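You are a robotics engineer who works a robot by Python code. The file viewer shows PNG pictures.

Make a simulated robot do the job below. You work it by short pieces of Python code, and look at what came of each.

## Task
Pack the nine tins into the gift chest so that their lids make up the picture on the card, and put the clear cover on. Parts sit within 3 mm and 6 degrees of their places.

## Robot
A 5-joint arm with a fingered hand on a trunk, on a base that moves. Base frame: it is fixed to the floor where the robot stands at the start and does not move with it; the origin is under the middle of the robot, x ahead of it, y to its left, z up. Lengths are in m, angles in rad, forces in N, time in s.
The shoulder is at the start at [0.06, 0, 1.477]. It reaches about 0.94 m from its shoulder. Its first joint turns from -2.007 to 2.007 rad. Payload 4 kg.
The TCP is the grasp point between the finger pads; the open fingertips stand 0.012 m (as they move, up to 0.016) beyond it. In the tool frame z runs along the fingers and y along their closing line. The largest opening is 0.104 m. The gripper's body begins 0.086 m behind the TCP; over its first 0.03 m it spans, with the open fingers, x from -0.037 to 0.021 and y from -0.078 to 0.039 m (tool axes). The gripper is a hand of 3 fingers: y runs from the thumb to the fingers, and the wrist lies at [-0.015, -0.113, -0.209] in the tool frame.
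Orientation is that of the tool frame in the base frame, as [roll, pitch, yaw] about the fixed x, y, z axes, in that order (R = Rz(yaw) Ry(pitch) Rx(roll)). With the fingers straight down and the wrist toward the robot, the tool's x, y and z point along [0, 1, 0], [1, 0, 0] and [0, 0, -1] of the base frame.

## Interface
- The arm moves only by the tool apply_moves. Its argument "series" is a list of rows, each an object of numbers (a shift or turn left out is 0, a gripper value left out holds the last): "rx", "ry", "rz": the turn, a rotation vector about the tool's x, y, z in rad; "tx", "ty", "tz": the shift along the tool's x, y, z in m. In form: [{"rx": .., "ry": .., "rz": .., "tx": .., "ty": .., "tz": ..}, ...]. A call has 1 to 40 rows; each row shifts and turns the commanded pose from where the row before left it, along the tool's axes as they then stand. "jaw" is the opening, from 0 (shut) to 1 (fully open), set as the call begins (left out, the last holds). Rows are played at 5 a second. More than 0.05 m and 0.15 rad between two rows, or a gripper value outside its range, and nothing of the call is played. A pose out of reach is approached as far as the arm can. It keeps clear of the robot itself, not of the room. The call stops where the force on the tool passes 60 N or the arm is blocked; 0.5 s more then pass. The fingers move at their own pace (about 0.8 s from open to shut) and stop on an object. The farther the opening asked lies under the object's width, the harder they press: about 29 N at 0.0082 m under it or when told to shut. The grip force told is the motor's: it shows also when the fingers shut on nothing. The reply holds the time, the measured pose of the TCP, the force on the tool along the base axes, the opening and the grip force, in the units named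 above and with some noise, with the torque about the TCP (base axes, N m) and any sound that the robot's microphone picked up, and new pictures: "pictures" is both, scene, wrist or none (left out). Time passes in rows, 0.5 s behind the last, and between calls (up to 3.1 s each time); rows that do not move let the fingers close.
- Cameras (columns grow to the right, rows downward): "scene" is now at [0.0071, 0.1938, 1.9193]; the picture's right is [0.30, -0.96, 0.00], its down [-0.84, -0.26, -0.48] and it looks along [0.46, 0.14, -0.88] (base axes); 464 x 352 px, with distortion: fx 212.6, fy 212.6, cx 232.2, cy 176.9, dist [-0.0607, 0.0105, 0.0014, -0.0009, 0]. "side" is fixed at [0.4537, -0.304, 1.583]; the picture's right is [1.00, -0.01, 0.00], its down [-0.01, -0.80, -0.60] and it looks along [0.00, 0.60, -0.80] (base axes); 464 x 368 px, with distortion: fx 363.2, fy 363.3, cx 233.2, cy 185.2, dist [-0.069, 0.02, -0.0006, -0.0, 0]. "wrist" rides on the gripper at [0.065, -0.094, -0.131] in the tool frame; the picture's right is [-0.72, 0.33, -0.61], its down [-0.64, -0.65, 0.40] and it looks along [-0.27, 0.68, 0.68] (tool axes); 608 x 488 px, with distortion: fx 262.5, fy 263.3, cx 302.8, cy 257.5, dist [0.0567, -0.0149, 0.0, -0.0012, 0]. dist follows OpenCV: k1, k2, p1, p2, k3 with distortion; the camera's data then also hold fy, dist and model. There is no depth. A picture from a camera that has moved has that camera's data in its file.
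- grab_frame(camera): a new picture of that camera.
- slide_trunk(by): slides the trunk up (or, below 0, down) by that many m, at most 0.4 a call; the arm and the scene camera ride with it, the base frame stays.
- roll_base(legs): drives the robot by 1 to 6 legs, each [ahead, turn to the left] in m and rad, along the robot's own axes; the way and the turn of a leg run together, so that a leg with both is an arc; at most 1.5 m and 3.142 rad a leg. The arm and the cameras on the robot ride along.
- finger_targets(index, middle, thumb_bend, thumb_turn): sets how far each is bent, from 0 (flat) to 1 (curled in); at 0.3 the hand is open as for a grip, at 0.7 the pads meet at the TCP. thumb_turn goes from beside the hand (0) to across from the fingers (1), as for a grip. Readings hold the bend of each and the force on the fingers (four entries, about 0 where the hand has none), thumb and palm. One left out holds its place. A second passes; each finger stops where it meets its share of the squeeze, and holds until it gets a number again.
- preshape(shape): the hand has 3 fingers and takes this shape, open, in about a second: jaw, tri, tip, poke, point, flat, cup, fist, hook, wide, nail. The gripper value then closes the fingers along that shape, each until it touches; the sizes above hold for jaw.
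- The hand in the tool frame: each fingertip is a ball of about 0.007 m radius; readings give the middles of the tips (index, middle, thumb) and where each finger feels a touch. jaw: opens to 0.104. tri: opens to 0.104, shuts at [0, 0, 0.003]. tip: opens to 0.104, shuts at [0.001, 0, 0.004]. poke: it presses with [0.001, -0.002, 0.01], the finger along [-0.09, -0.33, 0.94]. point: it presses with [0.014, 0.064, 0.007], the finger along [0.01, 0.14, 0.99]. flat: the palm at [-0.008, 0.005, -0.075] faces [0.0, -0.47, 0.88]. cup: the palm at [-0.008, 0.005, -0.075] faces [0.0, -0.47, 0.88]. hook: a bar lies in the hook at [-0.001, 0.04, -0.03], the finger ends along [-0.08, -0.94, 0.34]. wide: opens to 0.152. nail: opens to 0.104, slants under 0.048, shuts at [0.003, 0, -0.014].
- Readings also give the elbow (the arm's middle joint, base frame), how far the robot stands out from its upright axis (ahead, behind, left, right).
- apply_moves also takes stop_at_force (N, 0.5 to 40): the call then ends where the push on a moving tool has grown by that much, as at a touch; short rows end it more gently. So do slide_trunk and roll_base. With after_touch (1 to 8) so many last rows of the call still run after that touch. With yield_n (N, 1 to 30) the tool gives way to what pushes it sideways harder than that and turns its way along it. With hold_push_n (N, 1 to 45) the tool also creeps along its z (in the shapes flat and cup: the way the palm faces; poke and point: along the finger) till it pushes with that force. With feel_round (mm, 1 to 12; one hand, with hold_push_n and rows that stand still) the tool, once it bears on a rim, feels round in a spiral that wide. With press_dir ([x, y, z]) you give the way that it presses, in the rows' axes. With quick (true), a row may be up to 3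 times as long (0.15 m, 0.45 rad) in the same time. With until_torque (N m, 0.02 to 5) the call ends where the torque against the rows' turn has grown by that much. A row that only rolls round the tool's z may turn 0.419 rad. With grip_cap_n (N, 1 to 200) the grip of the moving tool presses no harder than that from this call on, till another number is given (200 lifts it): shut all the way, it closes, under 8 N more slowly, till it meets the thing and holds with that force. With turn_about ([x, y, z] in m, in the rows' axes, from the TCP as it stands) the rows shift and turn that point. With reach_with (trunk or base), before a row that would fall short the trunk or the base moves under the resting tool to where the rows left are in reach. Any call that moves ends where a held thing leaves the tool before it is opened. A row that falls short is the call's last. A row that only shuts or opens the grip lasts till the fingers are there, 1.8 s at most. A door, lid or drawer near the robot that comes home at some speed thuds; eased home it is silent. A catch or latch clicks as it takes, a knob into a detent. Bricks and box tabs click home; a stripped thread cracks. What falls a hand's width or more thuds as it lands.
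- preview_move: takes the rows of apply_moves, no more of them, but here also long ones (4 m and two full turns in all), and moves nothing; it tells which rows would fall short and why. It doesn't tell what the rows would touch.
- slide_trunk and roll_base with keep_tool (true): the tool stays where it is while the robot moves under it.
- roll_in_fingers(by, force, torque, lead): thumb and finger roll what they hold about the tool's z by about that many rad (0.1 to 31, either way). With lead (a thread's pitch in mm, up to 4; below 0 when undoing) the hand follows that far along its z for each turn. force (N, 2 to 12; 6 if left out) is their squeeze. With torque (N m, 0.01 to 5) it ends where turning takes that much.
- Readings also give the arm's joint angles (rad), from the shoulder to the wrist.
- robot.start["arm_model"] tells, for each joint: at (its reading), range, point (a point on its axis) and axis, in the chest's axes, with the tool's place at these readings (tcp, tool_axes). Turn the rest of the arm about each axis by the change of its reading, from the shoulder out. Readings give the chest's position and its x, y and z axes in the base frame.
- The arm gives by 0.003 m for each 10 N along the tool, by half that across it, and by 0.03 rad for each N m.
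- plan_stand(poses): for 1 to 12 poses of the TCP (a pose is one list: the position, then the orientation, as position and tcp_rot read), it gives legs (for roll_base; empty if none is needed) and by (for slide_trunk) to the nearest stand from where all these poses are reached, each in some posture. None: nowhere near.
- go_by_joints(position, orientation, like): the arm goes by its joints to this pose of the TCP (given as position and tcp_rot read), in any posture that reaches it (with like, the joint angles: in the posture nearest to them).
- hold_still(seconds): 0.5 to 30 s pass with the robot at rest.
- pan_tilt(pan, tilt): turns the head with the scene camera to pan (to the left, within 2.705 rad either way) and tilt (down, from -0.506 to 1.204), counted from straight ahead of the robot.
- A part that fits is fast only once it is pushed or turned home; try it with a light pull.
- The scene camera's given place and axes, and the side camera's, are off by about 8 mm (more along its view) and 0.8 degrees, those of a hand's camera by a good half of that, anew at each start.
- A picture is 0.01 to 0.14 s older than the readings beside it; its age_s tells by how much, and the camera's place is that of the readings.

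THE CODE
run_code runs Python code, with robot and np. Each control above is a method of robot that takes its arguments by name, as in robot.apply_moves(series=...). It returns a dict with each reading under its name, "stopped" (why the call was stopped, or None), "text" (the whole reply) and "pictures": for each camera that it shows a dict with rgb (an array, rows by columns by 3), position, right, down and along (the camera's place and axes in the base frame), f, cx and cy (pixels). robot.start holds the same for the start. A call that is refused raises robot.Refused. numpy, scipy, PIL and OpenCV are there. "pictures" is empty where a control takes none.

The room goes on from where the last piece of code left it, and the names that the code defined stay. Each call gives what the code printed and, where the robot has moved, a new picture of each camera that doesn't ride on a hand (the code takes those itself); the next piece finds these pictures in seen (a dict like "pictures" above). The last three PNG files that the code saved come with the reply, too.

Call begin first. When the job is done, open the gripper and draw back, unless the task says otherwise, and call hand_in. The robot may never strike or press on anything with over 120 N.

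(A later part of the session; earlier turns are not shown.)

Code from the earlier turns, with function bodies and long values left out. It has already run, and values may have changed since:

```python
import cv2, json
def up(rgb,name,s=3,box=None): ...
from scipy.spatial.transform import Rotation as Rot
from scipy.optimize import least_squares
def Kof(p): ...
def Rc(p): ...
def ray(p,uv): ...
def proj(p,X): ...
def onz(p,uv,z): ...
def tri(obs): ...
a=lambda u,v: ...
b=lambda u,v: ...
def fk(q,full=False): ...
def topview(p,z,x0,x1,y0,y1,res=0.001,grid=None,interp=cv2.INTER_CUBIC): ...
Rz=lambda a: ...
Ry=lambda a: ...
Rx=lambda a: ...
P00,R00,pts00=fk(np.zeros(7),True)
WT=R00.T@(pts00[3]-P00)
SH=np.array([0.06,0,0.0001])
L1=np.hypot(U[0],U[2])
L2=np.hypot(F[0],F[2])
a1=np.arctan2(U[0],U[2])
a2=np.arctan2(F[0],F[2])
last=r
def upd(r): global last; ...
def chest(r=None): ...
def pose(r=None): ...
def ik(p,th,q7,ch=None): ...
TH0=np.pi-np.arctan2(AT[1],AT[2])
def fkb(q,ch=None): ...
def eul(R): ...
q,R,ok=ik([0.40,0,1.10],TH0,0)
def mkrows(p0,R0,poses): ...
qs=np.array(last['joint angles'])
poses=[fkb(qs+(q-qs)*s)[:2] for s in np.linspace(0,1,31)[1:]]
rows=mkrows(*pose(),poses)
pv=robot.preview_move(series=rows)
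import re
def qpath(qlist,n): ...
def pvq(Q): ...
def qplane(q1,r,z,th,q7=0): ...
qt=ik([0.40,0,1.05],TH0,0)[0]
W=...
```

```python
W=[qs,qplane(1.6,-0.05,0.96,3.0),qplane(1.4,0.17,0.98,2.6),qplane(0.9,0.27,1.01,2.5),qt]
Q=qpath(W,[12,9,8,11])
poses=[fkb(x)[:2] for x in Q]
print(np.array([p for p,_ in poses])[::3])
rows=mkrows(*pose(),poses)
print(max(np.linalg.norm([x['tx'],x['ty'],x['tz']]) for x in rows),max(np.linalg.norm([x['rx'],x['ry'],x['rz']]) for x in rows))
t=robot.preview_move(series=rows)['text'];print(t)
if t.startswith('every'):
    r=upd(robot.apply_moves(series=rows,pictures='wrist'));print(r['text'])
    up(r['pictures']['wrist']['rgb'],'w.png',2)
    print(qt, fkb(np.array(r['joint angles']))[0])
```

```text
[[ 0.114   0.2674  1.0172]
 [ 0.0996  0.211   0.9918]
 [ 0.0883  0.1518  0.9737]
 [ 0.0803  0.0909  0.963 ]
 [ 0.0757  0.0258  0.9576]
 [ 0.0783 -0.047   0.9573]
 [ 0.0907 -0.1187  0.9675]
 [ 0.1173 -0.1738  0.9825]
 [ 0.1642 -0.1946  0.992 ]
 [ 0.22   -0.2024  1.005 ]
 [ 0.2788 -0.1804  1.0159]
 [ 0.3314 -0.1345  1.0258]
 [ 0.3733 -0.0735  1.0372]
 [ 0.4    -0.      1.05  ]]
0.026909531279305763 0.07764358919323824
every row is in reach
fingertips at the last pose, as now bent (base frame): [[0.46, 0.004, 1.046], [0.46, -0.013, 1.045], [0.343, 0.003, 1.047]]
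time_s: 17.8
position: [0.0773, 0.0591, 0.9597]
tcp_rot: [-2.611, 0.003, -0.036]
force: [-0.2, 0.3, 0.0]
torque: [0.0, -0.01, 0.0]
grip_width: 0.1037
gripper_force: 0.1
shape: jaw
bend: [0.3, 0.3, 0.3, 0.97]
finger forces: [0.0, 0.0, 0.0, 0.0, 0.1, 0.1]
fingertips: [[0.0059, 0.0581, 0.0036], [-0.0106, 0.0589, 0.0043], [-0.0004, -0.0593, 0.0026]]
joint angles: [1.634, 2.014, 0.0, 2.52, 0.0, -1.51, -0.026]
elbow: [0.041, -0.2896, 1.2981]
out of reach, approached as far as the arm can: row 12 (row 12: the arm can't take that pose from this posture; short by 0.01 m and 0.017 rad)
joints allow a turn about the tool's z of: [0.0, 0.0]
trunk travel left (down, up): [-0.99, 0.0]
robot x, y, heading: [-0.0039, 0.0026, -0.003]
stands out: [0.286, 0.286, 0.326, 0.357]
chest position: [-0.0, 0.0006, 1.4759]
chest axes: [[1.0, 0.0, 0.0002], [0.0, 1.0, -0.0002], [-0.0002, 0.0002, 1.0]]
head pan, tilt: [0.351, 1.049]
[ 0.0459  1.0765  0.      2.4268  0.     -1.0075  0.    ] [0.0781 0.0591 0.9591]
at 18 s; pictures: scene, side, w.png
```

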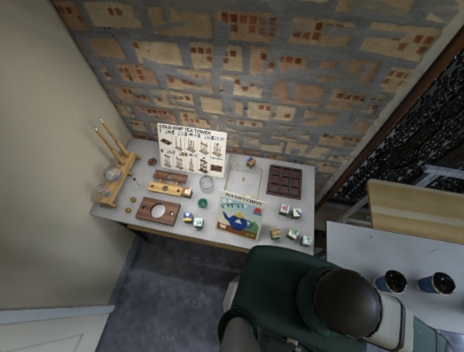

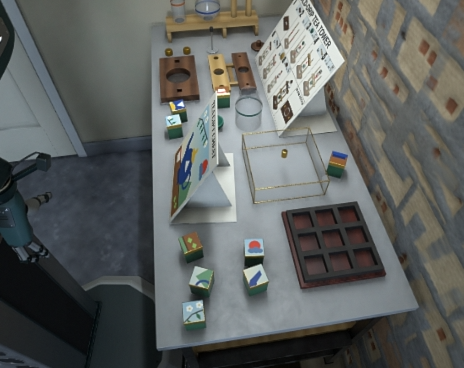

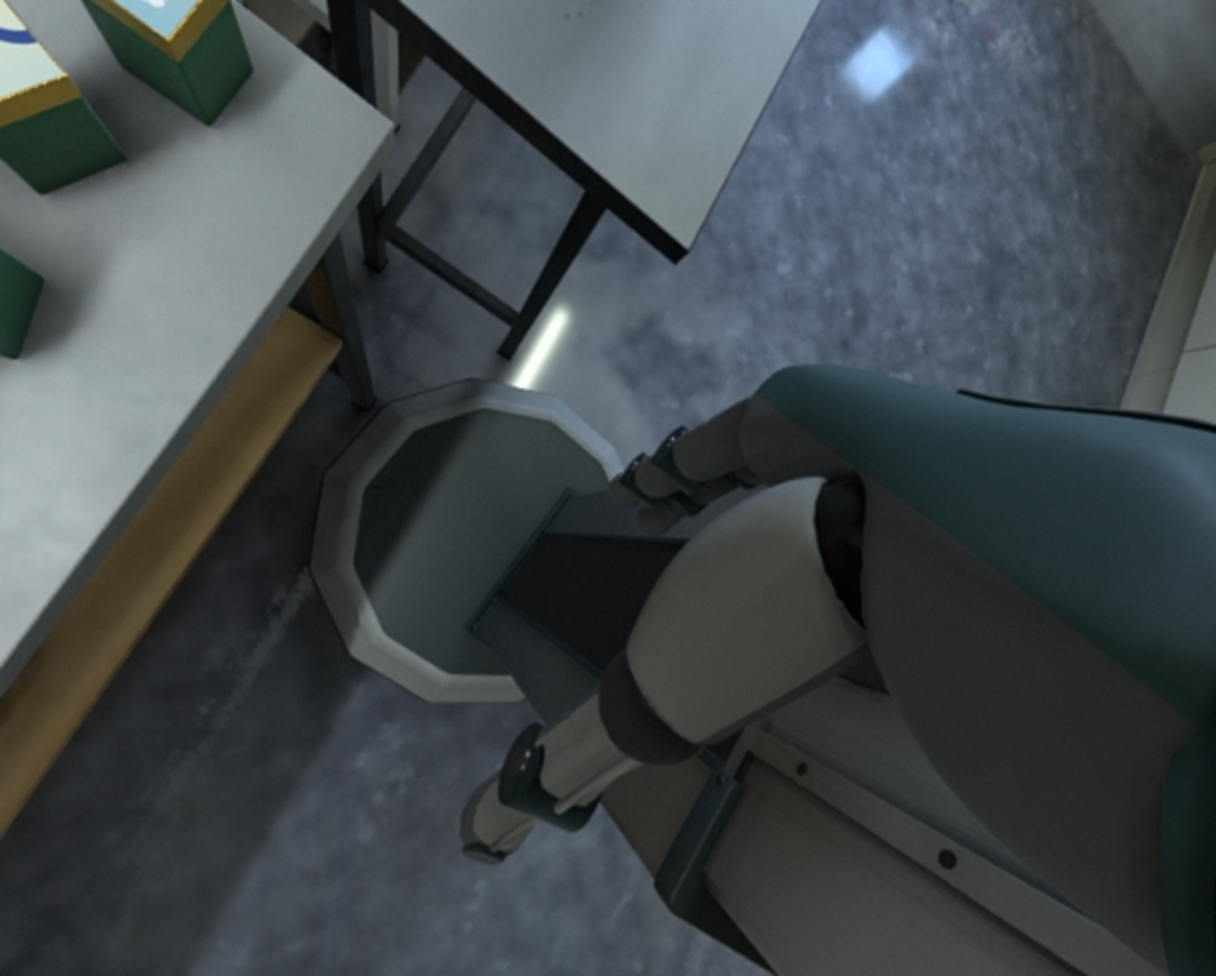

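```python
qs=np.array(last['joint angles'])
W=[qs,qplane(qs[0],0.02,0.95,2.75),qplane(qs[0],0.17,0.97,2.55),qplane(0.9,0.27,1.01,2.5),qt]
Q=qpath(W,[7,8,12,13])
poses=[fkb(x)[:2] for x in Q]
print(np.array(W))
rows=mkrows(*pose(),poses)
print(max(np.linalg.norm([x['tx'],x['ty'],x['tz']]) for x in rows),max(np.linalg.norm([x['rx'],x['ry'],x['rz']]) for x in rows))
t=robot.preview_move(series=rows)['text'];print(t)
if t.startswith('every'):
    r=upd(robot.apply_moves(series=rows,pictures='wrist'));print(r['text'])
    up(r['pictures']['wrist']['rgb'],'w.png',2)
    print(qt, fkb(np.array(r['joint angles']))[0])
```

```text
[[ 1.634   2.014   0.      2.52    0.     -1.51   -0.026 ]
 [ 1.634   1.9795  0.      2.4776  0.     -1.7072  0.    ]
 [ 1.634   1.6269  0.      2.4729  0.     -1.5498  0.    ]
 [ 0.9     1.3094  0.      2.4664  0.     -1.2758  0.    ]
 [ 0.0459  1.0765  0.      2.4268  0.     -1.0075  0.    ]]
0.02280138227628373 0.06569842174062958
every row is in reach
fingertips at the last pose, as now bent (base frame): [[0.458, 0.005, 1.047], [0.459, -0.012, 1.046], [0.341, 0.004, 1.048]]
time_s: 26.7
position: [0.3988, 0.002, 1.0492]
tcp_rot: [3.139, -0.003, 1.525]
force: [0.7, -0.2, -1.2]
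torque: [0.01, 0.0, 0.01]
grip_width: 0.1037
gripper_force: 0.0
shape: jaw
bend: [0.3, 0.3, 0.3, 0.97]
finger forces: [0.1, 0.1, 0.0, 0.0, 0.0, 0.0]
fingertips: [[0.0059, 0.0581, 0.0036], [-0.0106, 0.0589, 0.0043], [-0.0004, -0.0593, 0.0026]]
joint angles: [0.04, 1.094, 0.0, 2.421, 0.0, -1.023, 0.007]
elbow: [0.3778, -0.0134, 1.6012]
joints allow a turn about the tool's z of: [0.0, 0.0]
trunk travel left (down, up): [-0.99, 0.0]
robot x, y, heading: [-0.0039, 0.0026, -0.003]
stands out: [0.474, 0.286, 0.326, 0.326]
chest position: [0.0003, 0.0001, 1.4788]
chest axes: [[1.0, 0.0, 0.0], [0.0, 1.0, 0.0], [0.0, 0.0, 1.0]]
head pan, tilt: [0.351, 1.049]
[ 0.0459  1.0765  0.      2.4268  0.     -1.0075  0.    ] [0.399  0.0019 1.0489]
at 27 s; pictures: scene, side, w.png
```

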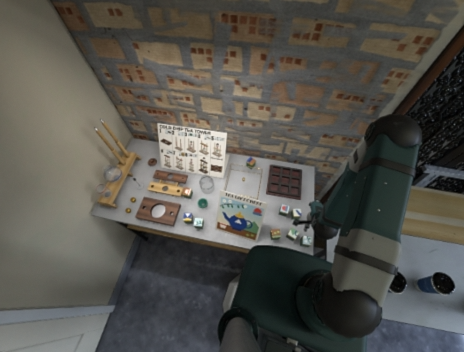

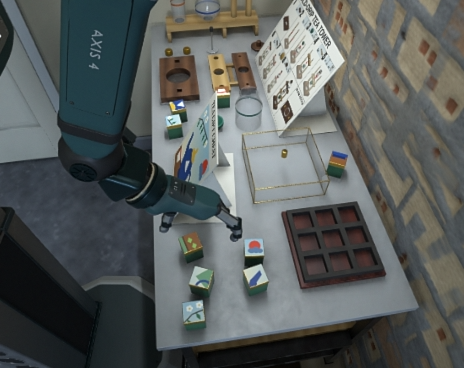

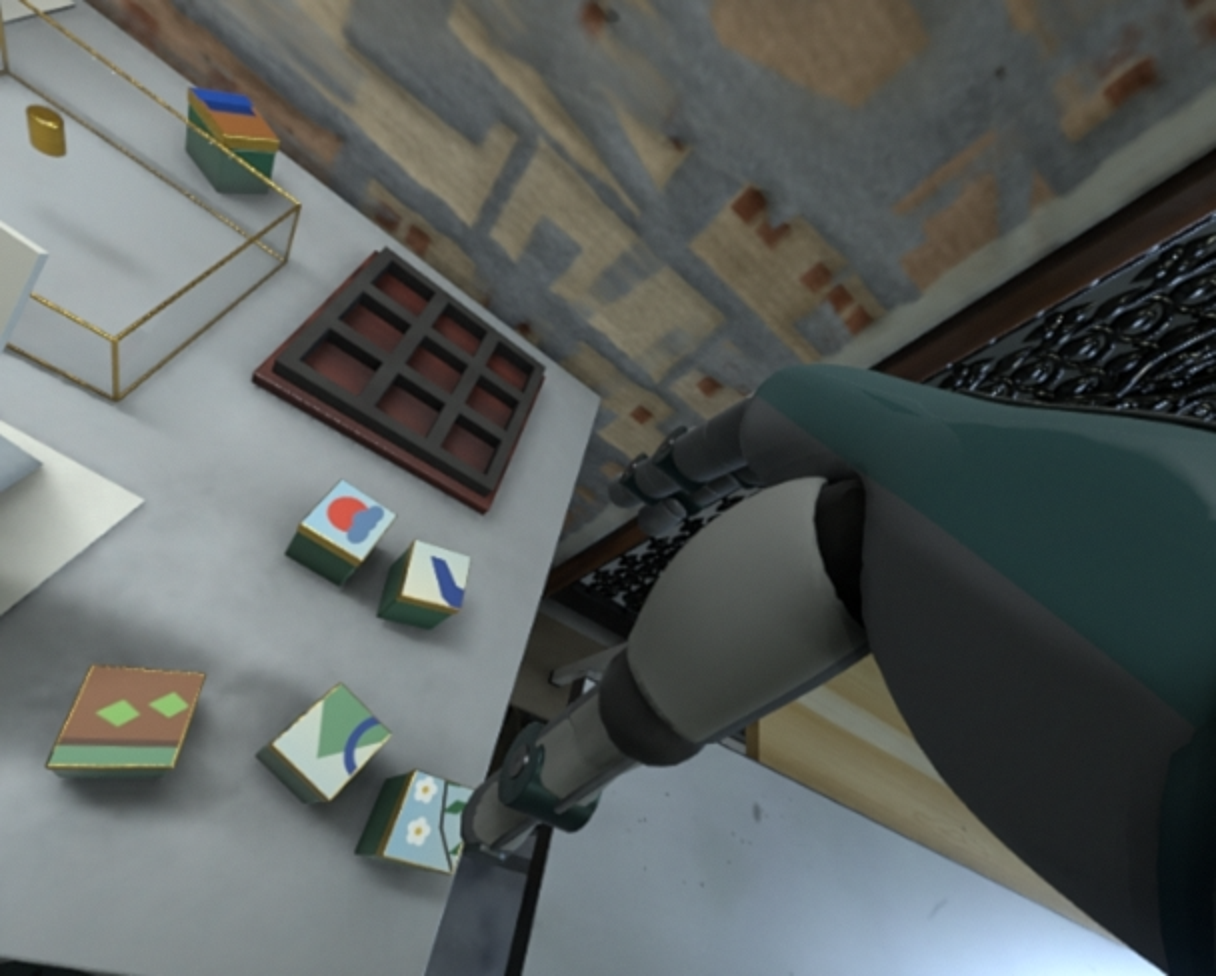

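```python
def state(r=None):
    """measured TCP, pitch of roll axis, roll"""
    r=r or last
    p,R=pose(r);q=np.array(r['joint angles'])
    return p,q[1]+q[3]+q[5],q[6]
def plan(p1,th1,q71,start=None,step=0.025,astep=0.08,nmin=1):
    p0,th0,q70=start or state()
    p1=np.array(p1,float)
    n=int(max(nmin,np.ceil(np.linalg.norm(p1-p0)/step),np.ceil(np.hypot(th1-th0,q71-q70)/astep)))
    while True:
        out=[];Rp=ik(p0,th0,q70)[1];mx=0
        for s in np.linspace(0,1,n+1)[1:]:
            p=p0+(p1-p0)*s;q,R,ok=ik(p,th0+(th1-th0)*s,q70+(q71-q70)*s)
            if not ok: raise ValueError('ik fails at %s q=%s'%(p,q))
            mx=max(mx,Rot.from_matrix(Rp.T@R).magnitude());Rp=R
            out.append((p,R))
        if mx<=astep*1.3: return out
        n+=2
def brief(r):
    s='t=%.0f p=%s F=%s w=%.4f g=%.1f'%(r['time_s'],np.array(r['position']),r['force'],r['grip_width'],r['gripper_force'])
    for l in r['text'].split('\n'):
        if any(k in l for k in('out of reach','stopped','sound','heard','thud','click','touch','left the')): s+=' | '+l
    if r['stopped']: s+=' STOP:'+str(r['stopped'])
    return s
def bad(r): return bool(r['stopped']) or 'out of reach' in r['text']
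def play(poses,**kw):
    i=0
    while i<len(poses):
        rows=mkrows(*pose(),poses[i:i+40])
        r=upd(robot.apply_moves(series=rows,**kw));i+=40
        if bad(r): break
    return r
def go(p,th=None,q7=None,step=0.025,fine=False,check=True,quiet=False,nmin=1,**kw):
    _,t0,r0=state()
    th=t0 if th is None else th; q7=r0 if q7 is None else q7
    r=play(plan(p,th,q7,step=step,nmin=nmin),**kw)
    if bad(r):
        print('!!',brief(r))
        if check: raise RuntimeError('move stopped')
        return r
    if fine:
        for k in range(3):
            pm,Rm=pose();R=ik(p,th,q7)[1]
            if np.linalg.norm(pm-p)<0.0005 and Rot.from_matrix(Rm.T@R).magnitude()<0.006: break
            r=play([(np.array(p,float),R)])
    if not quiet: print(brief(r))
    return r
VIEWS=[]
def snap(name=None,s=2,cam='wrist'):
    r=upd(robot.hold_still(seconds=0.5))
    p=dict(robot.grab_frame(camera=cam)['pictures'][cam]);p['tcp']=pose(r);p['q']=np.array(r['joint angles']);p['tips']=np.array(r['fingertips']);p['t']=r['time_s']
    if cam=='wrist': VIEWS.append(p)
    if name: up(p['rgb'],name,s)
    return p
go([0.50,0.03,1.05],TH0,0)
r=upd(robot.slide_trunk(by=-0.15,keep_tool=True));print(brief(r),r['chest position'])
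go([0.50,0.03,0.98],TH0+0.3,0,fine=True);snap('w1.png')
go([0.57,0.03,0.95],TH0+0.45,0,fine=True);snap('w2.png')
print(last['text'])
```

```text
t=28 p=[0.501  0.0291 1.0513] F=[0.7, 0.9, -0.7] w=0.1037 g=0.2
t=31 p=[0.5007 0.0295 1.0517] F=[-0.5, -0.2, -1.3] w=0.1037 g=0.0 [-0.0004, -0.0002, 1.3277]
t=34 p=[0.4998 0.0291 0.9784] F=[0.5, -0.6, -0.3] w=0.1037 g=0.0
t=37 p=[0.5711 0.0298 0.948 ] F=[-1.1, -1.0, -0.1] w=0.1037 g=0.0
time_s: 37.9
position: [0.571, 0.0298, 0.9479]
tcp_rot: [-2.693, 0.0, 1.596]
force: [0.2, 0.5, -0.2]
mean force: [0.12, 0.23, 0.24]
torque: [-0.01, -0.01, 0.03]
grip_width: 0.1037
gripper_force: 0.1
shape: jaw
bend: [0.3, 0.3, 0.3, 0.97]
finger forces: [0.0, 0.0, 0.1, 0.0, 0.1, 0.1]
fingertips: [[0.0059, 0.0581, 0.0036], [-0.0106, 0.0589, 0.0043], [-0.0004, -0.0593, 0.0026]]
joint angles: [-0.028, 0.986, 0.0, 1.677, 0.0, 0.283, 0.002]
elbow: [0.3651, 0.0122, 1.4852]
trunk travel left (down, up): [-0.84, 0.15]
robot x, y, heading: [-0.0039, 0.0026, -0.003]
stands out: [0.657, 0.286, 0.326, 0.326]
chest position: [-0.0002, -0.0002, 1.3277]
chest axes: [[1.0, 0.0, -0.0001], [0.0, 1.0, -0.0001], [0.0001, 0.0001, 1.0]]
head pan, tilt: [0.351, 1.049]
at 38 s; pictures: scene, side, w1.png, w2.png
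```

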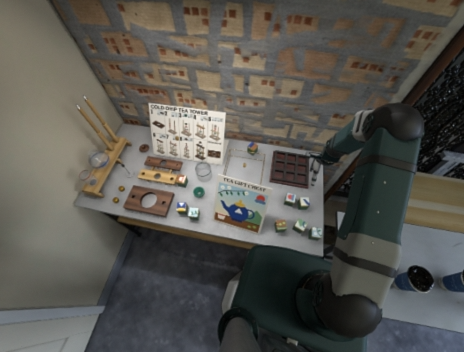

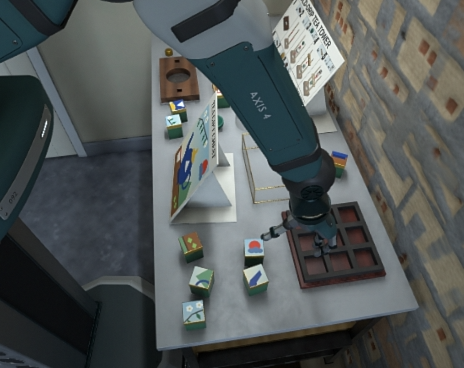

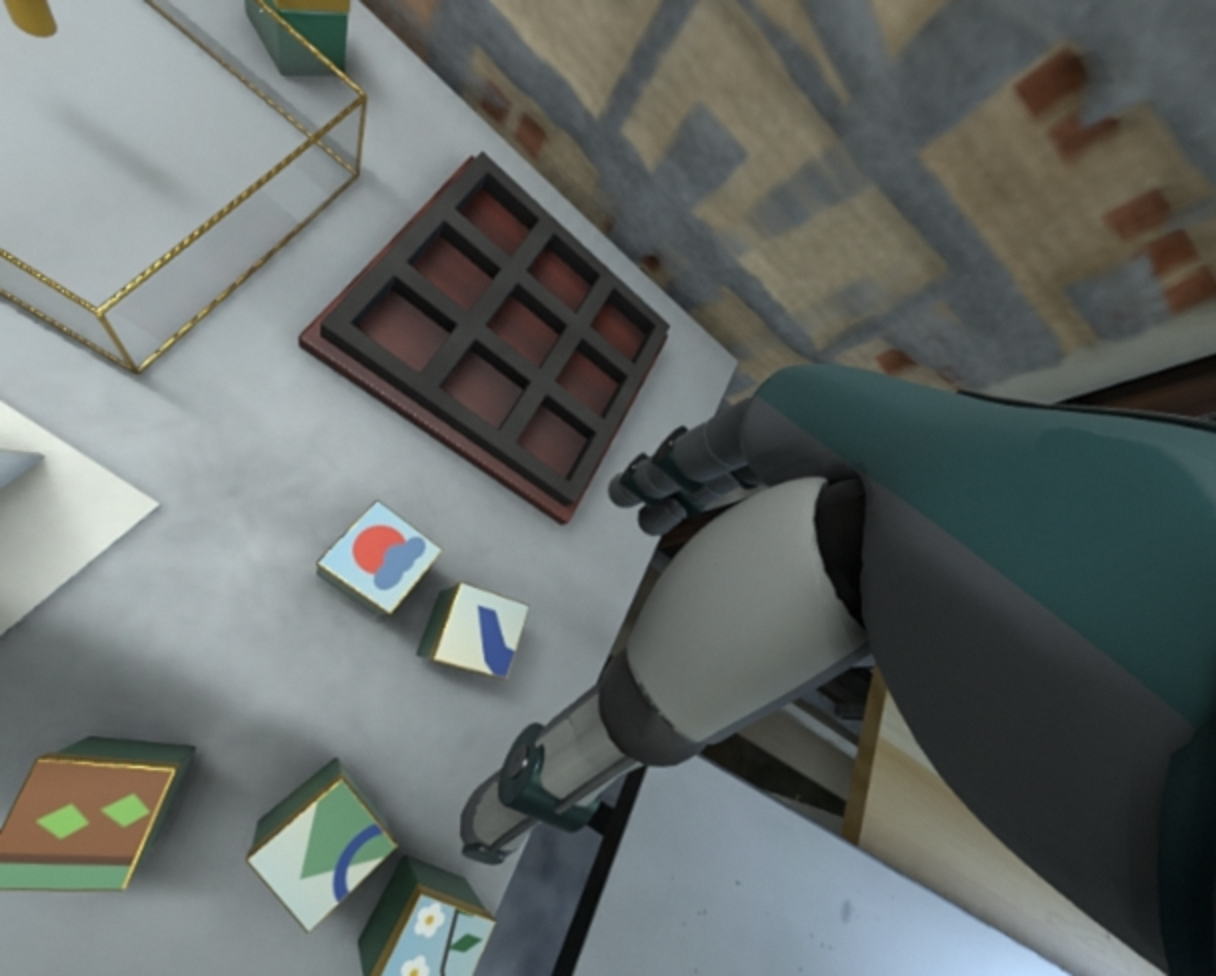

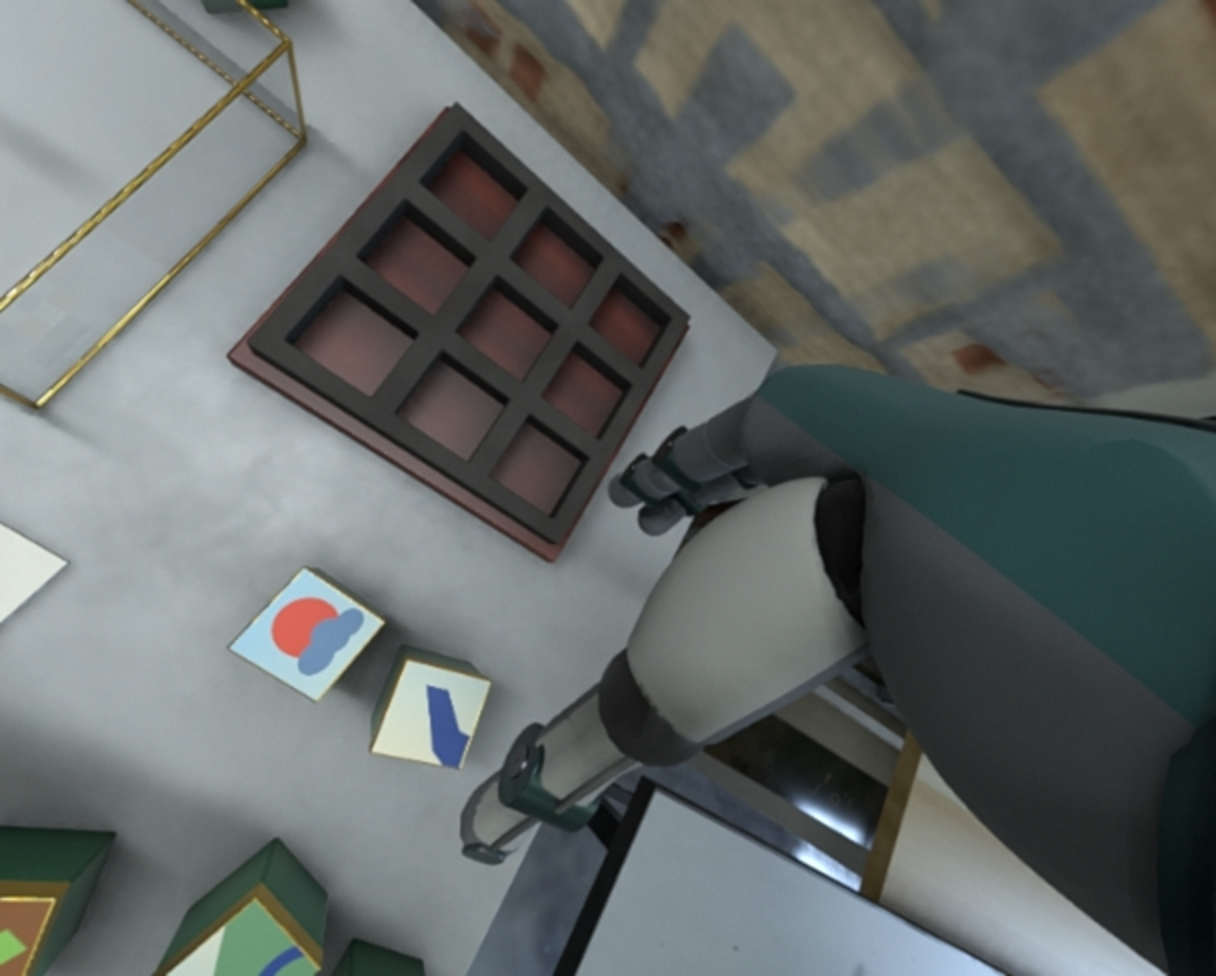

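```python
go([0.65,0.02,0.92],TH0+0.4,0,fine=True);snap()
go([0.60,0.02,0.95],TH0+0.4,0.8,fine=True);snap()
go([0.58,0.04,0.95],TH0+0.4,-0.8,fine=True);snap()
go([0.44,-0.03,0.96],TH0+0.5,-1.5,fine=True);snap()
go([0.42,-0.04,0.93],TH0+0.2,0,fine=True);snap()
go([0.46,-0.04,0.96],TH0+0.5,1.5,fine=True);snap()
go([0.48,0.0,0.92],TH0,0,fine=True);snap()
def sheet(vs,name,cols=2,s=1.25):
    ims=[np.asarray(v['rgb'] if isinstance(v,dict) else v) for v in vs]
    while len(ims)%cols: ims.append(ims[0]*0)
    up(np.vstack([np.hstack(ims[i:i+cols]) for i in range(0,len(ims),cols)]),name,s)
sheet(VIEWS[2:6],'a.png');sheet(VIEWS[6:9],'b.png')
```

```text
t=41 p=[0.6519 0.0191 0.9197] F=[-0.6, -0.1, 0.4] w=0.1037 g=0.1
t=46 p=[0.5997 0.0188 0.9504] F=[-0.8, 0.1, -0.3] w=0.1037 g=0.0
t=53 p=[0.5787 0.041  0.95  ] F=[-0.2, -0.1, -0.3] w=0.1037 g=0.0
t=57 p=[ 0.4392 -0.0316  0.9599] F=[0.5, 0.0, 0.6] w=0.1037 g=0.1
t=64 p=[ 0.4195 -0.0411  0.9286] F=[0.8, -0.7, -0.5] w=0.1037 g=0.0
t=70 p=[ 0.4616 -0.0407  0.9618] F=[-0.2, 1.1, -0.1] w=0.1037 g=0.1
t=77 p=[0.4806 0.     0.9193] F=[-1.1, 0.1, 0.2] w=0.1037 g=0.1
at 77 s; pictures: scene, side, a.png, b.png
```

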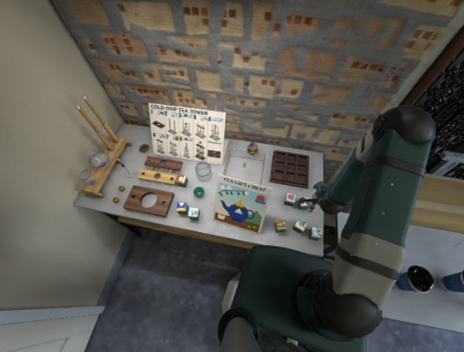

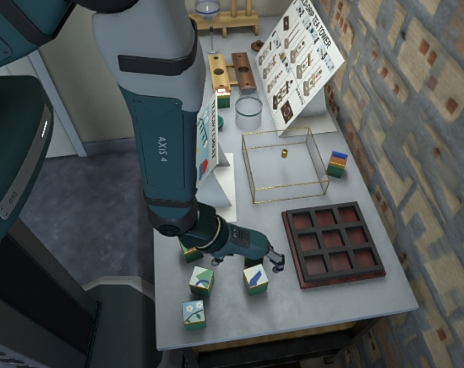

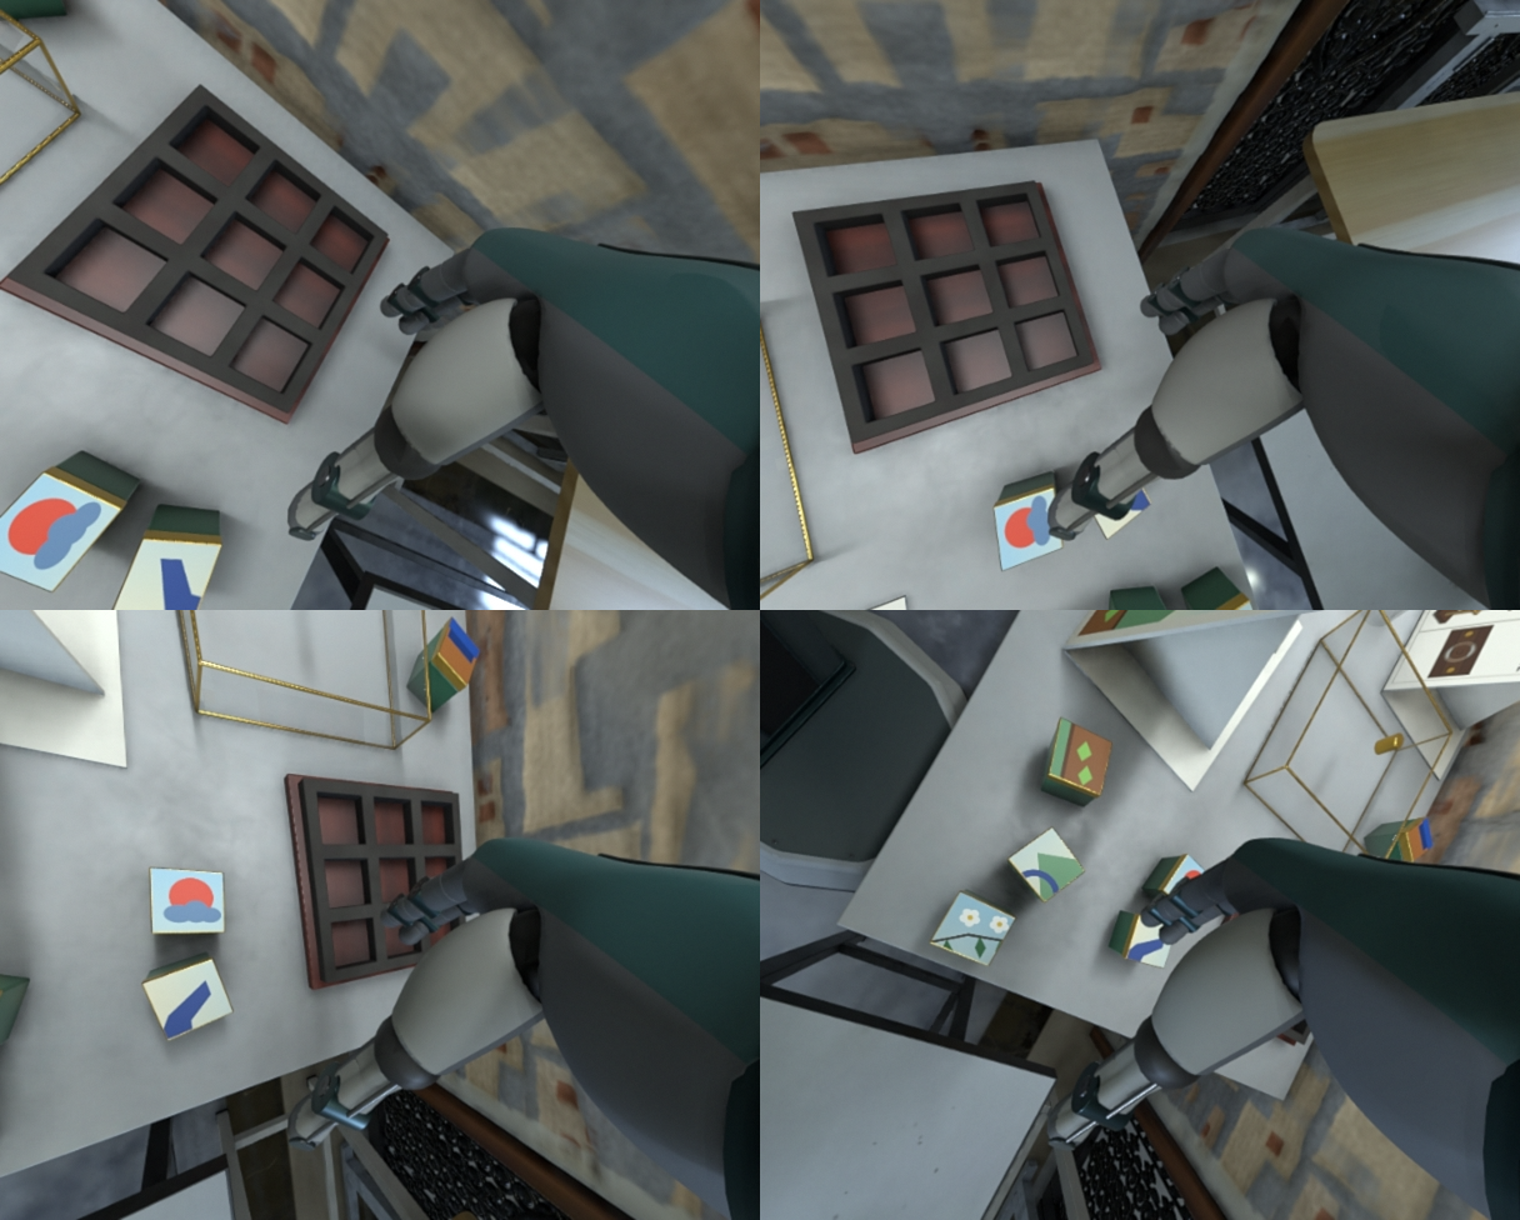

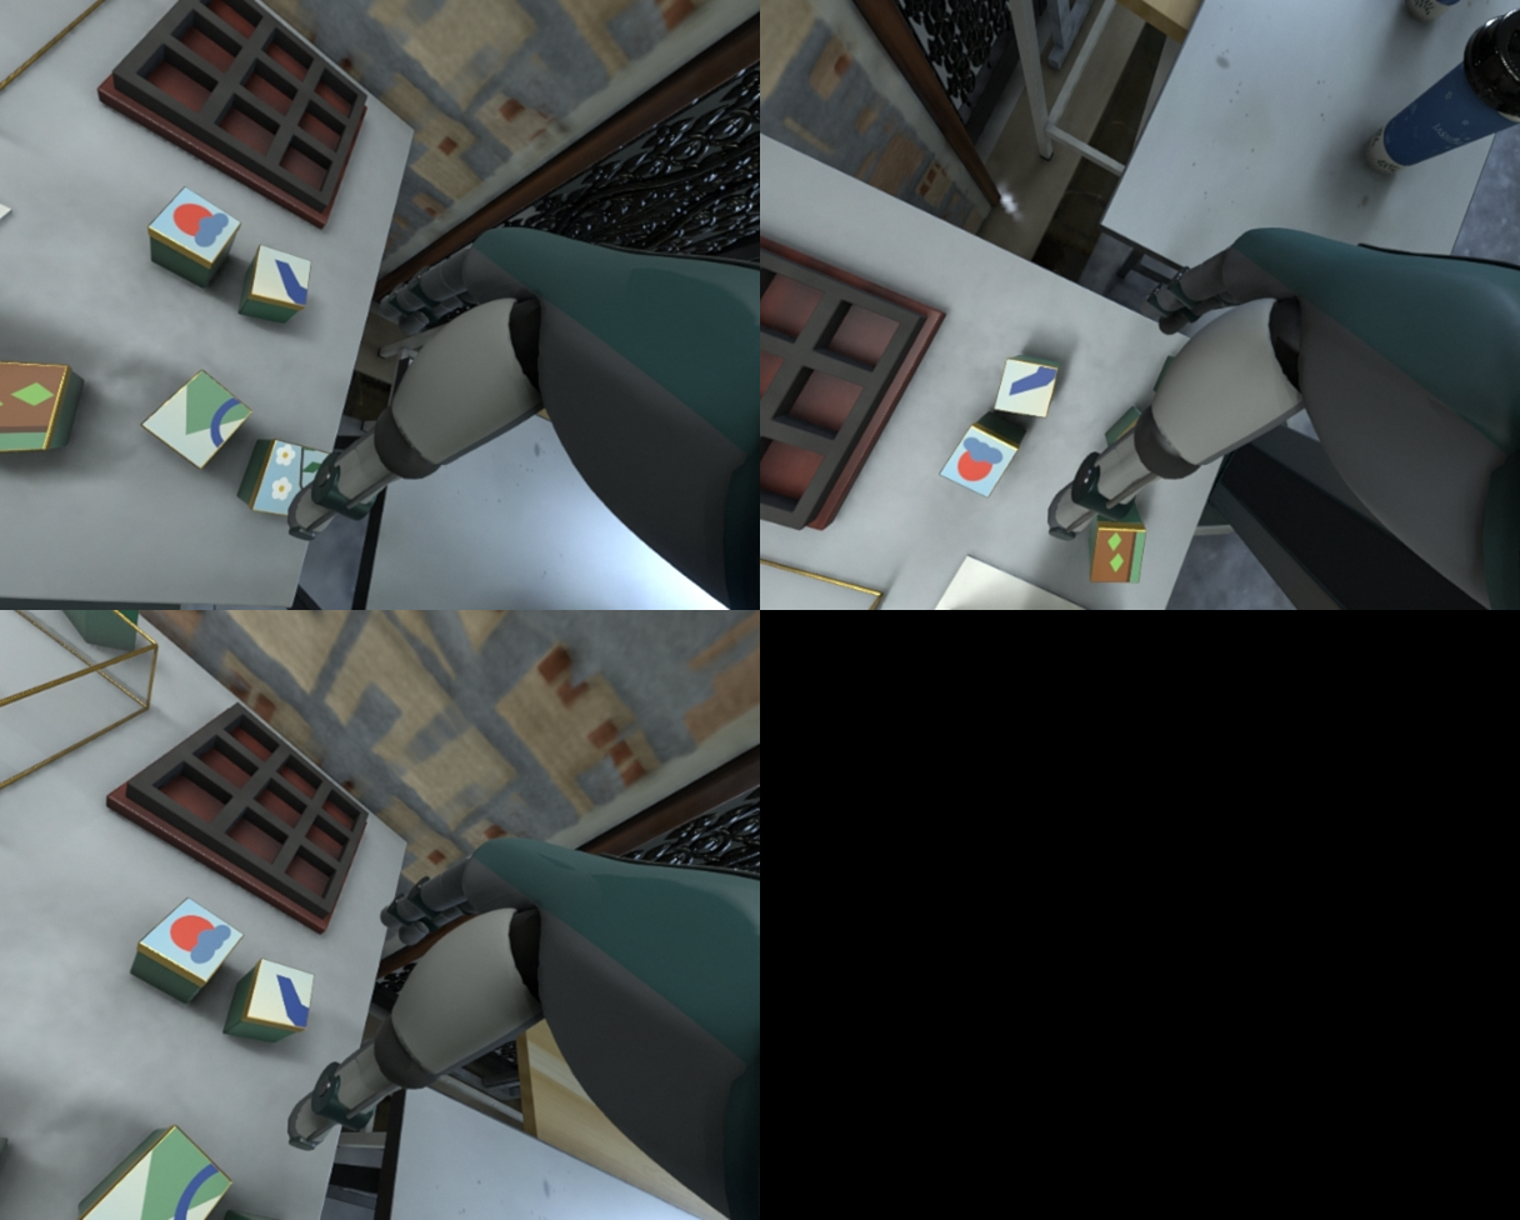

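```python
def px2(u,v): return ((u+.5)/2-.5,(v+.5)/2-.5)
def pxs(u,v): return ((u%760+.5)/1.25-.5,(v%610+.5)/1.25-.5)
OBS={
0:dict(s0=px2(378,502),s1=px2(441,550),s2=px2(388,613),s3=px2(319,566),p0=px2(461,584),p1=px2(528,605),p2=px2(507,677),p3=px2(433,658),c0=px2(483,152),c1=px2(669,324),c2=px2(572,505),c3=px2(322,322),h0=px2(342,777),h1=px2(396,845),h2=px2(308,931),h3=px2(248,858),T=px2(739,360),K=px2(159,505)),
1:dict(s0=px2(305,568),s1=px2(384,622),s2=px2(317,701),s3=px2(229,648),p0=px2(406,658),p1=px2(490,682),p2=px2(459,768),p3=px2(371,751),c0=px2(457,102),c1=px2(689,316),c2=px2(557,544),c3=px2(249,341),T=px2(777,350),K=px2(68,563)),
2:dict(s0=pxs(51,472),s1=pxs(119,511),s2=pxs(52,591),p0=pxs(143,538),p1=pxs(221,544),c0=pxs(200,85),c1=pxs(388,233),c2=pxs(290,413)),
3:dict(s0=pxs(994,505),s3=pxs(1002,571),c0=pxs(793,212),c1=pxs(1034,181),T=pxs(1098,140),K=pxs(905,597)),
4:dict(s0=pxs(223,870),s1=pxs(225,932),s2=pxs(152,934),s3=pxs(150,867),p0=pxs(211,958),p1=pxs(232,1011),p2=pxs(170,1039),p3=pxs(143,984),K=pxs(126,767)),
5:dict(h0=pxs(1084,872),h1=pxs(1046,902),h2=pxs(1009,861),h3=pxs(1052,828),K=pxs(1193,791)),
6:dict(s0=pxs(186,187),s1=pxs(240,223),s2=pxs(207,261),s3=pxs(149,227),p0=pxs(260,245),p1=pxs(311,261),p2=pxs(303,308),p3=pxs(249,295),h0=pxs(202,370),h1=pxs(250,411),h2=pxs(202,467),h3=pxs(143,424),T=pxs(414,131),K=pxs(12,210)),
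7:dict(s0=pxs(940,474),s1=pxs(972,424),s2=pxs(1019,448),s3=pxs(989,496),p0=pxs(996,410),p1=pxs(1008,358),p2=pxs(1058,365),p3=pxs(1047,417),K=pxs(968,557)),
8:dict(s0=pxs(188,898),s1=pxs(242,934),s2=pxs(199,984),s3=pxs(138,946),p0=pxs(261,959),p1=pxs(313,975),p2=pxs(307,1027),p3=pxs(248,1012),h0=pxs(175,1127),h1=pxs(231,1182),T=pxs(407,843)),
}
# nominal mount
mm_=[(v['tcp'][1].T@(v['position']-v['tcp'][0]),v['tcp'][1].T@Rc(v)) for v in VIEWS]
print(np.array([m[0] for m in mm_]))
CP0=np.mean([m[0] for m in mm_],0);CR0=Rot.from_matrix([m[1] for m in mm_]).mean().as_matrix();print(CP0,CR0)
def cal(v,c=None):
    c=CAL if c is None else c
    R=Rc(v);o=dict(v)
    o['position']=np.array(v['position'])+R@c[:3]
    R2=R@Rot.from_rotvec(c[3:6]).as_matrix()
    o['right'],o['down'],o['along']=R2.T
    return o
names=sorted({n for o in OBS.values() for n in o})
X0=np.array([tri([(VIEWS[i],o[n]) for i,o in OBS.items() if n in o])[0] for n in names])
def res(x):
    X=x[6:].reshape(-1,3);out=[]
    for i,o in OBS.items():
        v=cal(VIEWS[i],x[:6]);ns=list(o)
        out.append((proj(v,X[[names.index(n) for n in ns]])-np.array([o[n] for n in ns])).ravel())
    return np.concatenate(out+[x[:3]/0.005*0.5,x[3:6]/0.01*0.5])
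x0=np.r_[np.zeros(6),X0.ravel()]
print('before',np.sqrt(np.mean(res(x0)**2)))
s=least_squares(res,x0,loss='soft_l1');CAL=s.x[:6];print('after',np.sqrt(np.mean(s.fun**2)),CAL)
PTS=dict(zip(names,s.x[6:].reshape(-1,3)))
for n in names: print(n,PTS[n])
for k in 'spch': print(k,[round(float(np.linalg.norm(PTS[k+str(i)]-PTS[k+str((i+1)%4)])),4) for i in range(4)])
```

```text
[[ 0.0645 -0.0939 -0.1326]
 [ 0.0626 -0.096  -0.1339]
 [ 0.0649 -0.0955 -0.1324]
 [ 0.0659 -0.094  -0.1313]
 [ 0.064  -0.0959 -0.1326]
 [ 0.0644 -0.0936 -0.1319]
 [ 0.0646 -0.094  -0.133 ]
 [ 0.0645 -0.0928 -0.133 ]
 [ 0.0651 -0.0959 -0.1329]]
[ 0.0645 -0.0946 -0.1326] [[-0.7189 -0.6412 -0.2685]
 [ 0.3267 -0.6526  0.6837]
 [-0.6136  0.4038  0.6786]]
before 1.7828755571254453
after 0.9507757719554103 [ 0.0014  0.0046  0.0096  0.0061 -0.0065  0.0038]
K [0.4636 0.1863 0.7606]
T [ 0.881  -0.039   0.7604]
c0 [0.7803 0.2302 0.7927]
c1 [0.8083 0.0429 0.7925]
c2 [0.6206 0.0114 0.7834]
c3 [0.5932 0.2032 0.788 ]
h0 [0.4116 0.0258 0.8114]
h1 [ 0.401  -0.0156  0.8143]
h2 [ 0.3595 -0.0063  0.814 ]
h3 [0.3697 0.0364 0.8127]
p0 [0.5188 0.043  0.8146]
p1 [0.534  0.0019 0.8148]
p2 [ 0.4942 -0.014   0.8126]
p3 [0.4783 0.0275 0.815 ]
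s0 [0.5254 0.107  0.8143]
s1 [0.5258 0.0636 0.8165]
s2 [0.4821 0.0623 0.8131]
s3 [0.481  0.1054 0.8137]
s [0.0435, 0.0438, 0.0431, 0.0444]
p [0.0439, 0.0428, 0.0445, 0.0433]
c [0.1894, 0.1906, 0.1939, 0.1891]
h [0.0429, 0.0425, 0.0439, 0.0433]
at 77 s; pictures: none, as the robot has not moved
```

```python
for k in range(5):
    r=upd(robot.hold_still(seconds=0.5));p=robot.grab_frame(camera='wrist')['pictures']['wrist']
    pp,RR=pose(r);pf,Rf,_=fkb(np.array(r['joint angles']))
    print(pp,r['tcp_rot'],r['joint angles'],r['chest position'],p['position'],p['along'],p['right'])
for v in VIEWS:
    dR=Rot.from_matrix(CR0.T@v['tcp'][1].T@Rc(v)).as_rotvec()
    print(v['tcp'][1].T@(v['position']-v['tcp'][0])-CP0,dR)
print(robot.start['pictures']['wrist']['position'], Rot.from_euler('xyz',robot.start['tcp_rot']).as_matrix().T@(robot.start['pictures']['wrist']['position']-np.array(robot.start['position'])))
i=0
for k,o in OBS.items():
    n=len(o);print(k,dict(zip(o,np.round(s.fun[i:i+2*n].reshape(-1,2),1).tolist())));i+=2*n
```

```text
[ 0.4806 -0.0004  0.9195] [3.139, 0.001, 1.536] [0.035, 0.983, 0.0, 2.257, 0.0, -0.747, 0.0] [-0.0002, -0.0002, 1.3277] [0.3867 0.068  1.052 ] [ 0.6763 -0.2929 -0.6759] [ 0.2973 -0.731   0.6142]
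[ 0.4806 -0.0004  0.9195] [3.139, 0.001, 1.536] [0.035, 0.983, 0.0, 2.257, 0.0, -0.747, 0.0] [-0.0002, -0.0002, 1.3277] [0.3867 0.068  1.052 ] [ 0.6762 -0.2929 -0.6759] [ 0.2973 -0.731   0.6142]
[ 0.4806 -0.0004  0.9195] [3.139, 0.001, 1.536] [0.035, 0.983, 0.0, 2.257, 0.0, -0.747, 0.0] [-0.0002, -0.0002, 1.3277] [0.3867 0.068  1.052 ] [ 0.6762 -0.2929 -0.6759] [ 0.2973 -0.731   0.6142]
[ 0.4806 -0.0004  0.9195] [3.139, 0.001, 1.536] [0.035, 0.983, 0.0, 2.257, 0.0, -0.747, 0.0] [-0.0002, -0.0002, 1.3277] [0.3867 0.068  1.052 ] [ 0.6762 -0.2929 -0.6759] [ 0.2973 -0.731   0.6142]
[ 0.4806 -0.0004  0.9195] [3.139, 0.001, 1.536] [0.035, 0.983, 0.0, 2.257, 0.0, -0.747, 0.0] [-0.0002, -0.0002, 1.3277] [0.3867 0.068  1.052 ] [ 0.6763 -0.2929 -0.6759] [ 0.2973 -0.731   0.6142]
[-0.      0.0008  0.    ] [-0.0011  0.0002 -0.0024]
[-0.0019 -0.0014 -0.0013] [ 0.0029 -0.0001 -0.0017]
[ 0.0004 -0.0008  0.0002] [-0.0006  0.0011 -0.0009]
[0.0014 0.0006 0.0013] [-0.0004  0.0013 -0.001 ]
[-0.0005 -0.0013  0.0001] [0.0007 0.0007 0.    ]
[-0.0001  0.0011  0.0007] [-0.0004 -0.0023  0.0004]
[ 0.0001  0.0006 -0.0004] [ 0.0002 -0.0009  0.0009]
[ 0.      0.0018 -0.0004] [-0.0019 -0.0007  0.0014]
[ 0.0006 -0.0013 -0.0003] [0.0006 0.0006 0.0032]
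[0.1731 0.2109 1.1779] [ 0.0659 -0.0944 -0.1326]
0 {'s0': [0.5, -0.7], 's1': [0.6, 0.2], 's2': [0.1, 0.4], 's3': [-0.4, -1.0], 'p0': [0.2, -0.5], 'p1': [0.7, 0.5], 'p2': [0.6, 0.3], 'p3': [1.1, 0.3], 'c0': [0.2, -0.5], 'c1': [0.6, 0.2], 'c2': [0.8, 0.4], 'c3': [0.2, 0.4], 'h0': [0.6, 0.2], 'h1': [0.0, 0.1], 'h2': [2.2, -0.2], 'h3': [0.8, -0.1], 'T': [-0.2, 0.7], 'K': [0.6, -0.3]}
1 {'s0': [-0.1, -1.2], 's1': [-1.0, -0.2], 's2': [-1.5, -0.4], 's3': [-0.8, -0.5], 'p0': [-0.3, 0.0], 'p1': [-0.4, -1.0], 'p2': [0.6, -1.6], 'p3': [-0.5, -0.4], 'c0': [-0.5, 0.6], 'c1': [-0.3, -0.2], 'c2': [0.2, 0.3], 'c3': [-0.2, -0.3], 'T': [-0.2, 0.6], 'K': [-0.5, -0.6]}
2 {'s0': [-4.4, -0.9], 's1': [0.6, -0.3], 's2': [0.2, -0.3], 'p0': [-0.3, 0.3], 'p1': [0.0, 0.3], 'c0': [0.3, -1.0], 'c1': [-0.3, 0.0], 'c2': [-0.7, -0.6]}
3 {'s0': [1.6, 1.0], 's3': [2.1, -0.6], 'c0': [0.4, 0.3], 'c1': [0.1, -0.2], 'T': [0.0, -0.7], 'K': [1.1, 0.5]}
4 {'s0': [0.1, 2.3], 's1': [-1.7, -0.9], 's2': [-1.2, -2.1], 's3': [-0.7, 0.5], 'p0': [0.3, 0.2], 'p1': [0.2, -0.0], 'p2': [-0.8, 0.1], 'p3': [-0.8, -0.8], 'K': [0.3, 0.3]}
5 {'h0': [0.2, -0.7], 'h1': [-0.2, -0.8], 'h2': [0.3, -1.2], 'h3': [0.5, -0.1], 'K': [0.2, 0.1]}
6 {'s0': [-0.5, 1.0], 's1': [0.4, 0.1], 's2': [2.6, 3.3], 's3': [-0.6, 1.8], 'p0': [-0.6, 0.7], 'p1': [-0.6, 0.7], 'p2': [1.9, -0.6], 'p3': [2.0, -0.9], 'h0': [-0.1, 1.1], 'h1': [0.4, 0.2], 'h2': [-0.2, 0.6], 'h3': [-0.4, 0.5], 'T': [-0.2, -0.3], 'K': [-0.6, 0.6]}
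7 {'s0': [-0.6, -0.5], 's1': [-0.6, 2.1], 's2': [-0.3, 1.0], 's3': [-0.1, 0.5], 'p0': [-1.4, -1.0], 'p1': [-0.6, 0.3], 'p2': [-0.7, 1.3], 'p3': [-1.2, -0.4], 'K': [-0.5, -0.2]}
8 {'s0': [0.5, 0.6], 's1': [1.4, 0.9], 's2': [4.3, -0.3], 's3': [1.0, -1.1], 'p0': [0.1, 0.2], 'p1': [0.6, 0.3], 'p2': [-0.9, 1.6], 'p3': [-0.2, 3.5], 'h0': [0.0, -0.6], 'h1': [-0.0, -0.4], 'T': [-0.1, -0.3]}
at 80 s; pictures: scene, side
```

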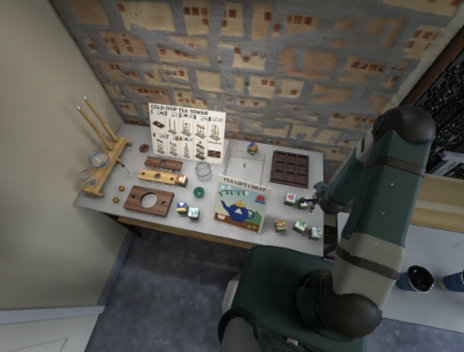

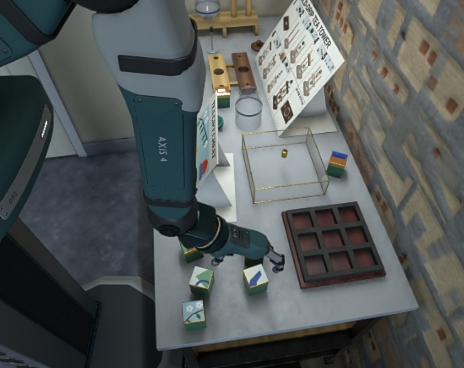

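```python
HAND=np.zeros((488,608),np.uint8)
cv2.fillPoly(HAND,[(np.array([(600,490),(680,418),(745,388),(790,358),(1216,400),(1216,976),(1150,976),(960,830),(850,670),(700,760),(610,800),(590,840),(480,875),(450,830),(500,740),(595,680),(640,570),(640,535),(605,510)])/2).astype(np.int32)],1)
def patch(v,c,yaw,half=0.03,res=0.00025,mask=False):
    n=int(round(2*half/res));g=(np.arange(n)-(n-1)/2)*res
    Cc,Rr=np.meshgrid(g,g)
    L=np.c_[-Rr.ravel(),-Cc.ravel(),np.zeros(n*n)]
    P=L@Rz(yaw).T+np.array(c)
    uv=proj(v,P).astype(np.float32)
    im=cv2.remap(np.asarray(v['rgb']).astype(np.uint8),uv[:,0].reshape(n,n),uv[:,1].reshape(n,n),cv2.INTER_CUBIC)
    if mask:
        m=cv2.remap((1-HAND).astype(np.uint8),uv[:,0].reshape(n,n),uv[:,1].reshape(n,n),cv2.INTER_NEAREST)
        return im,m
    return im
def sq(k):
    P=np.array([PTS[k+str(i)] for i in range(4)]);d=P[0]-P[3]+P[1]-P[2]
    return P.mean(0),np.arctan2(d[1],d[0])
TIN={}
for n,k in [('sun','s'),('spout','p'),('hill','h')]: TIN[n]=list(sq(k))
def sqfrom(v,uvs,z):
    P=onz(v,uvs,z);d=P[0]-P[3]+P[1]-P[2];return [P.mean(0),np.arctan2(d[1],d[0])]
TIN['leaf']=sqfrom(cal(VIEWS[5]),[pxs(1111,743),pxs(1099,797),pxs(1051,773),pxs(1060,717)],0.814)
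TIN['flow']=sqfrom(cal(VIEWS[5]),[pxs(1015,919),pxs(988,965),pxs(932,942),pxs(960,890)],0.814)
print(TIN)
rowsim=[]
for n,(c,y) in TIN.items():
    rowsim.append(np.hstack([patch(cal(v),c,y,0.03,0.0004) for v in VIEWS]))
up(np.vstack(rowsim),'a.png',1)
```

```text
{'sun': [array([0.5036, 0.0846, 0.8144]), np.float64(0.0315880201519255)], 'spout': [array([0.5063, 0.0146, 0.8143]), np.float64(0.3723825131544949)], 'hill': [array([0.3855, 0.0101, 0.8131]), np.float64(-0.23451956872277202)], 'leaf': [array([0.3542, 0.096 , 0.814 ]), np.float64(0.37279070445839024)], 'flow': [array([ 0.372 , -0.0664,  0.814 ]), np.float64(0.12913464265735394)]}
at 80 s; pictures: a.png
```

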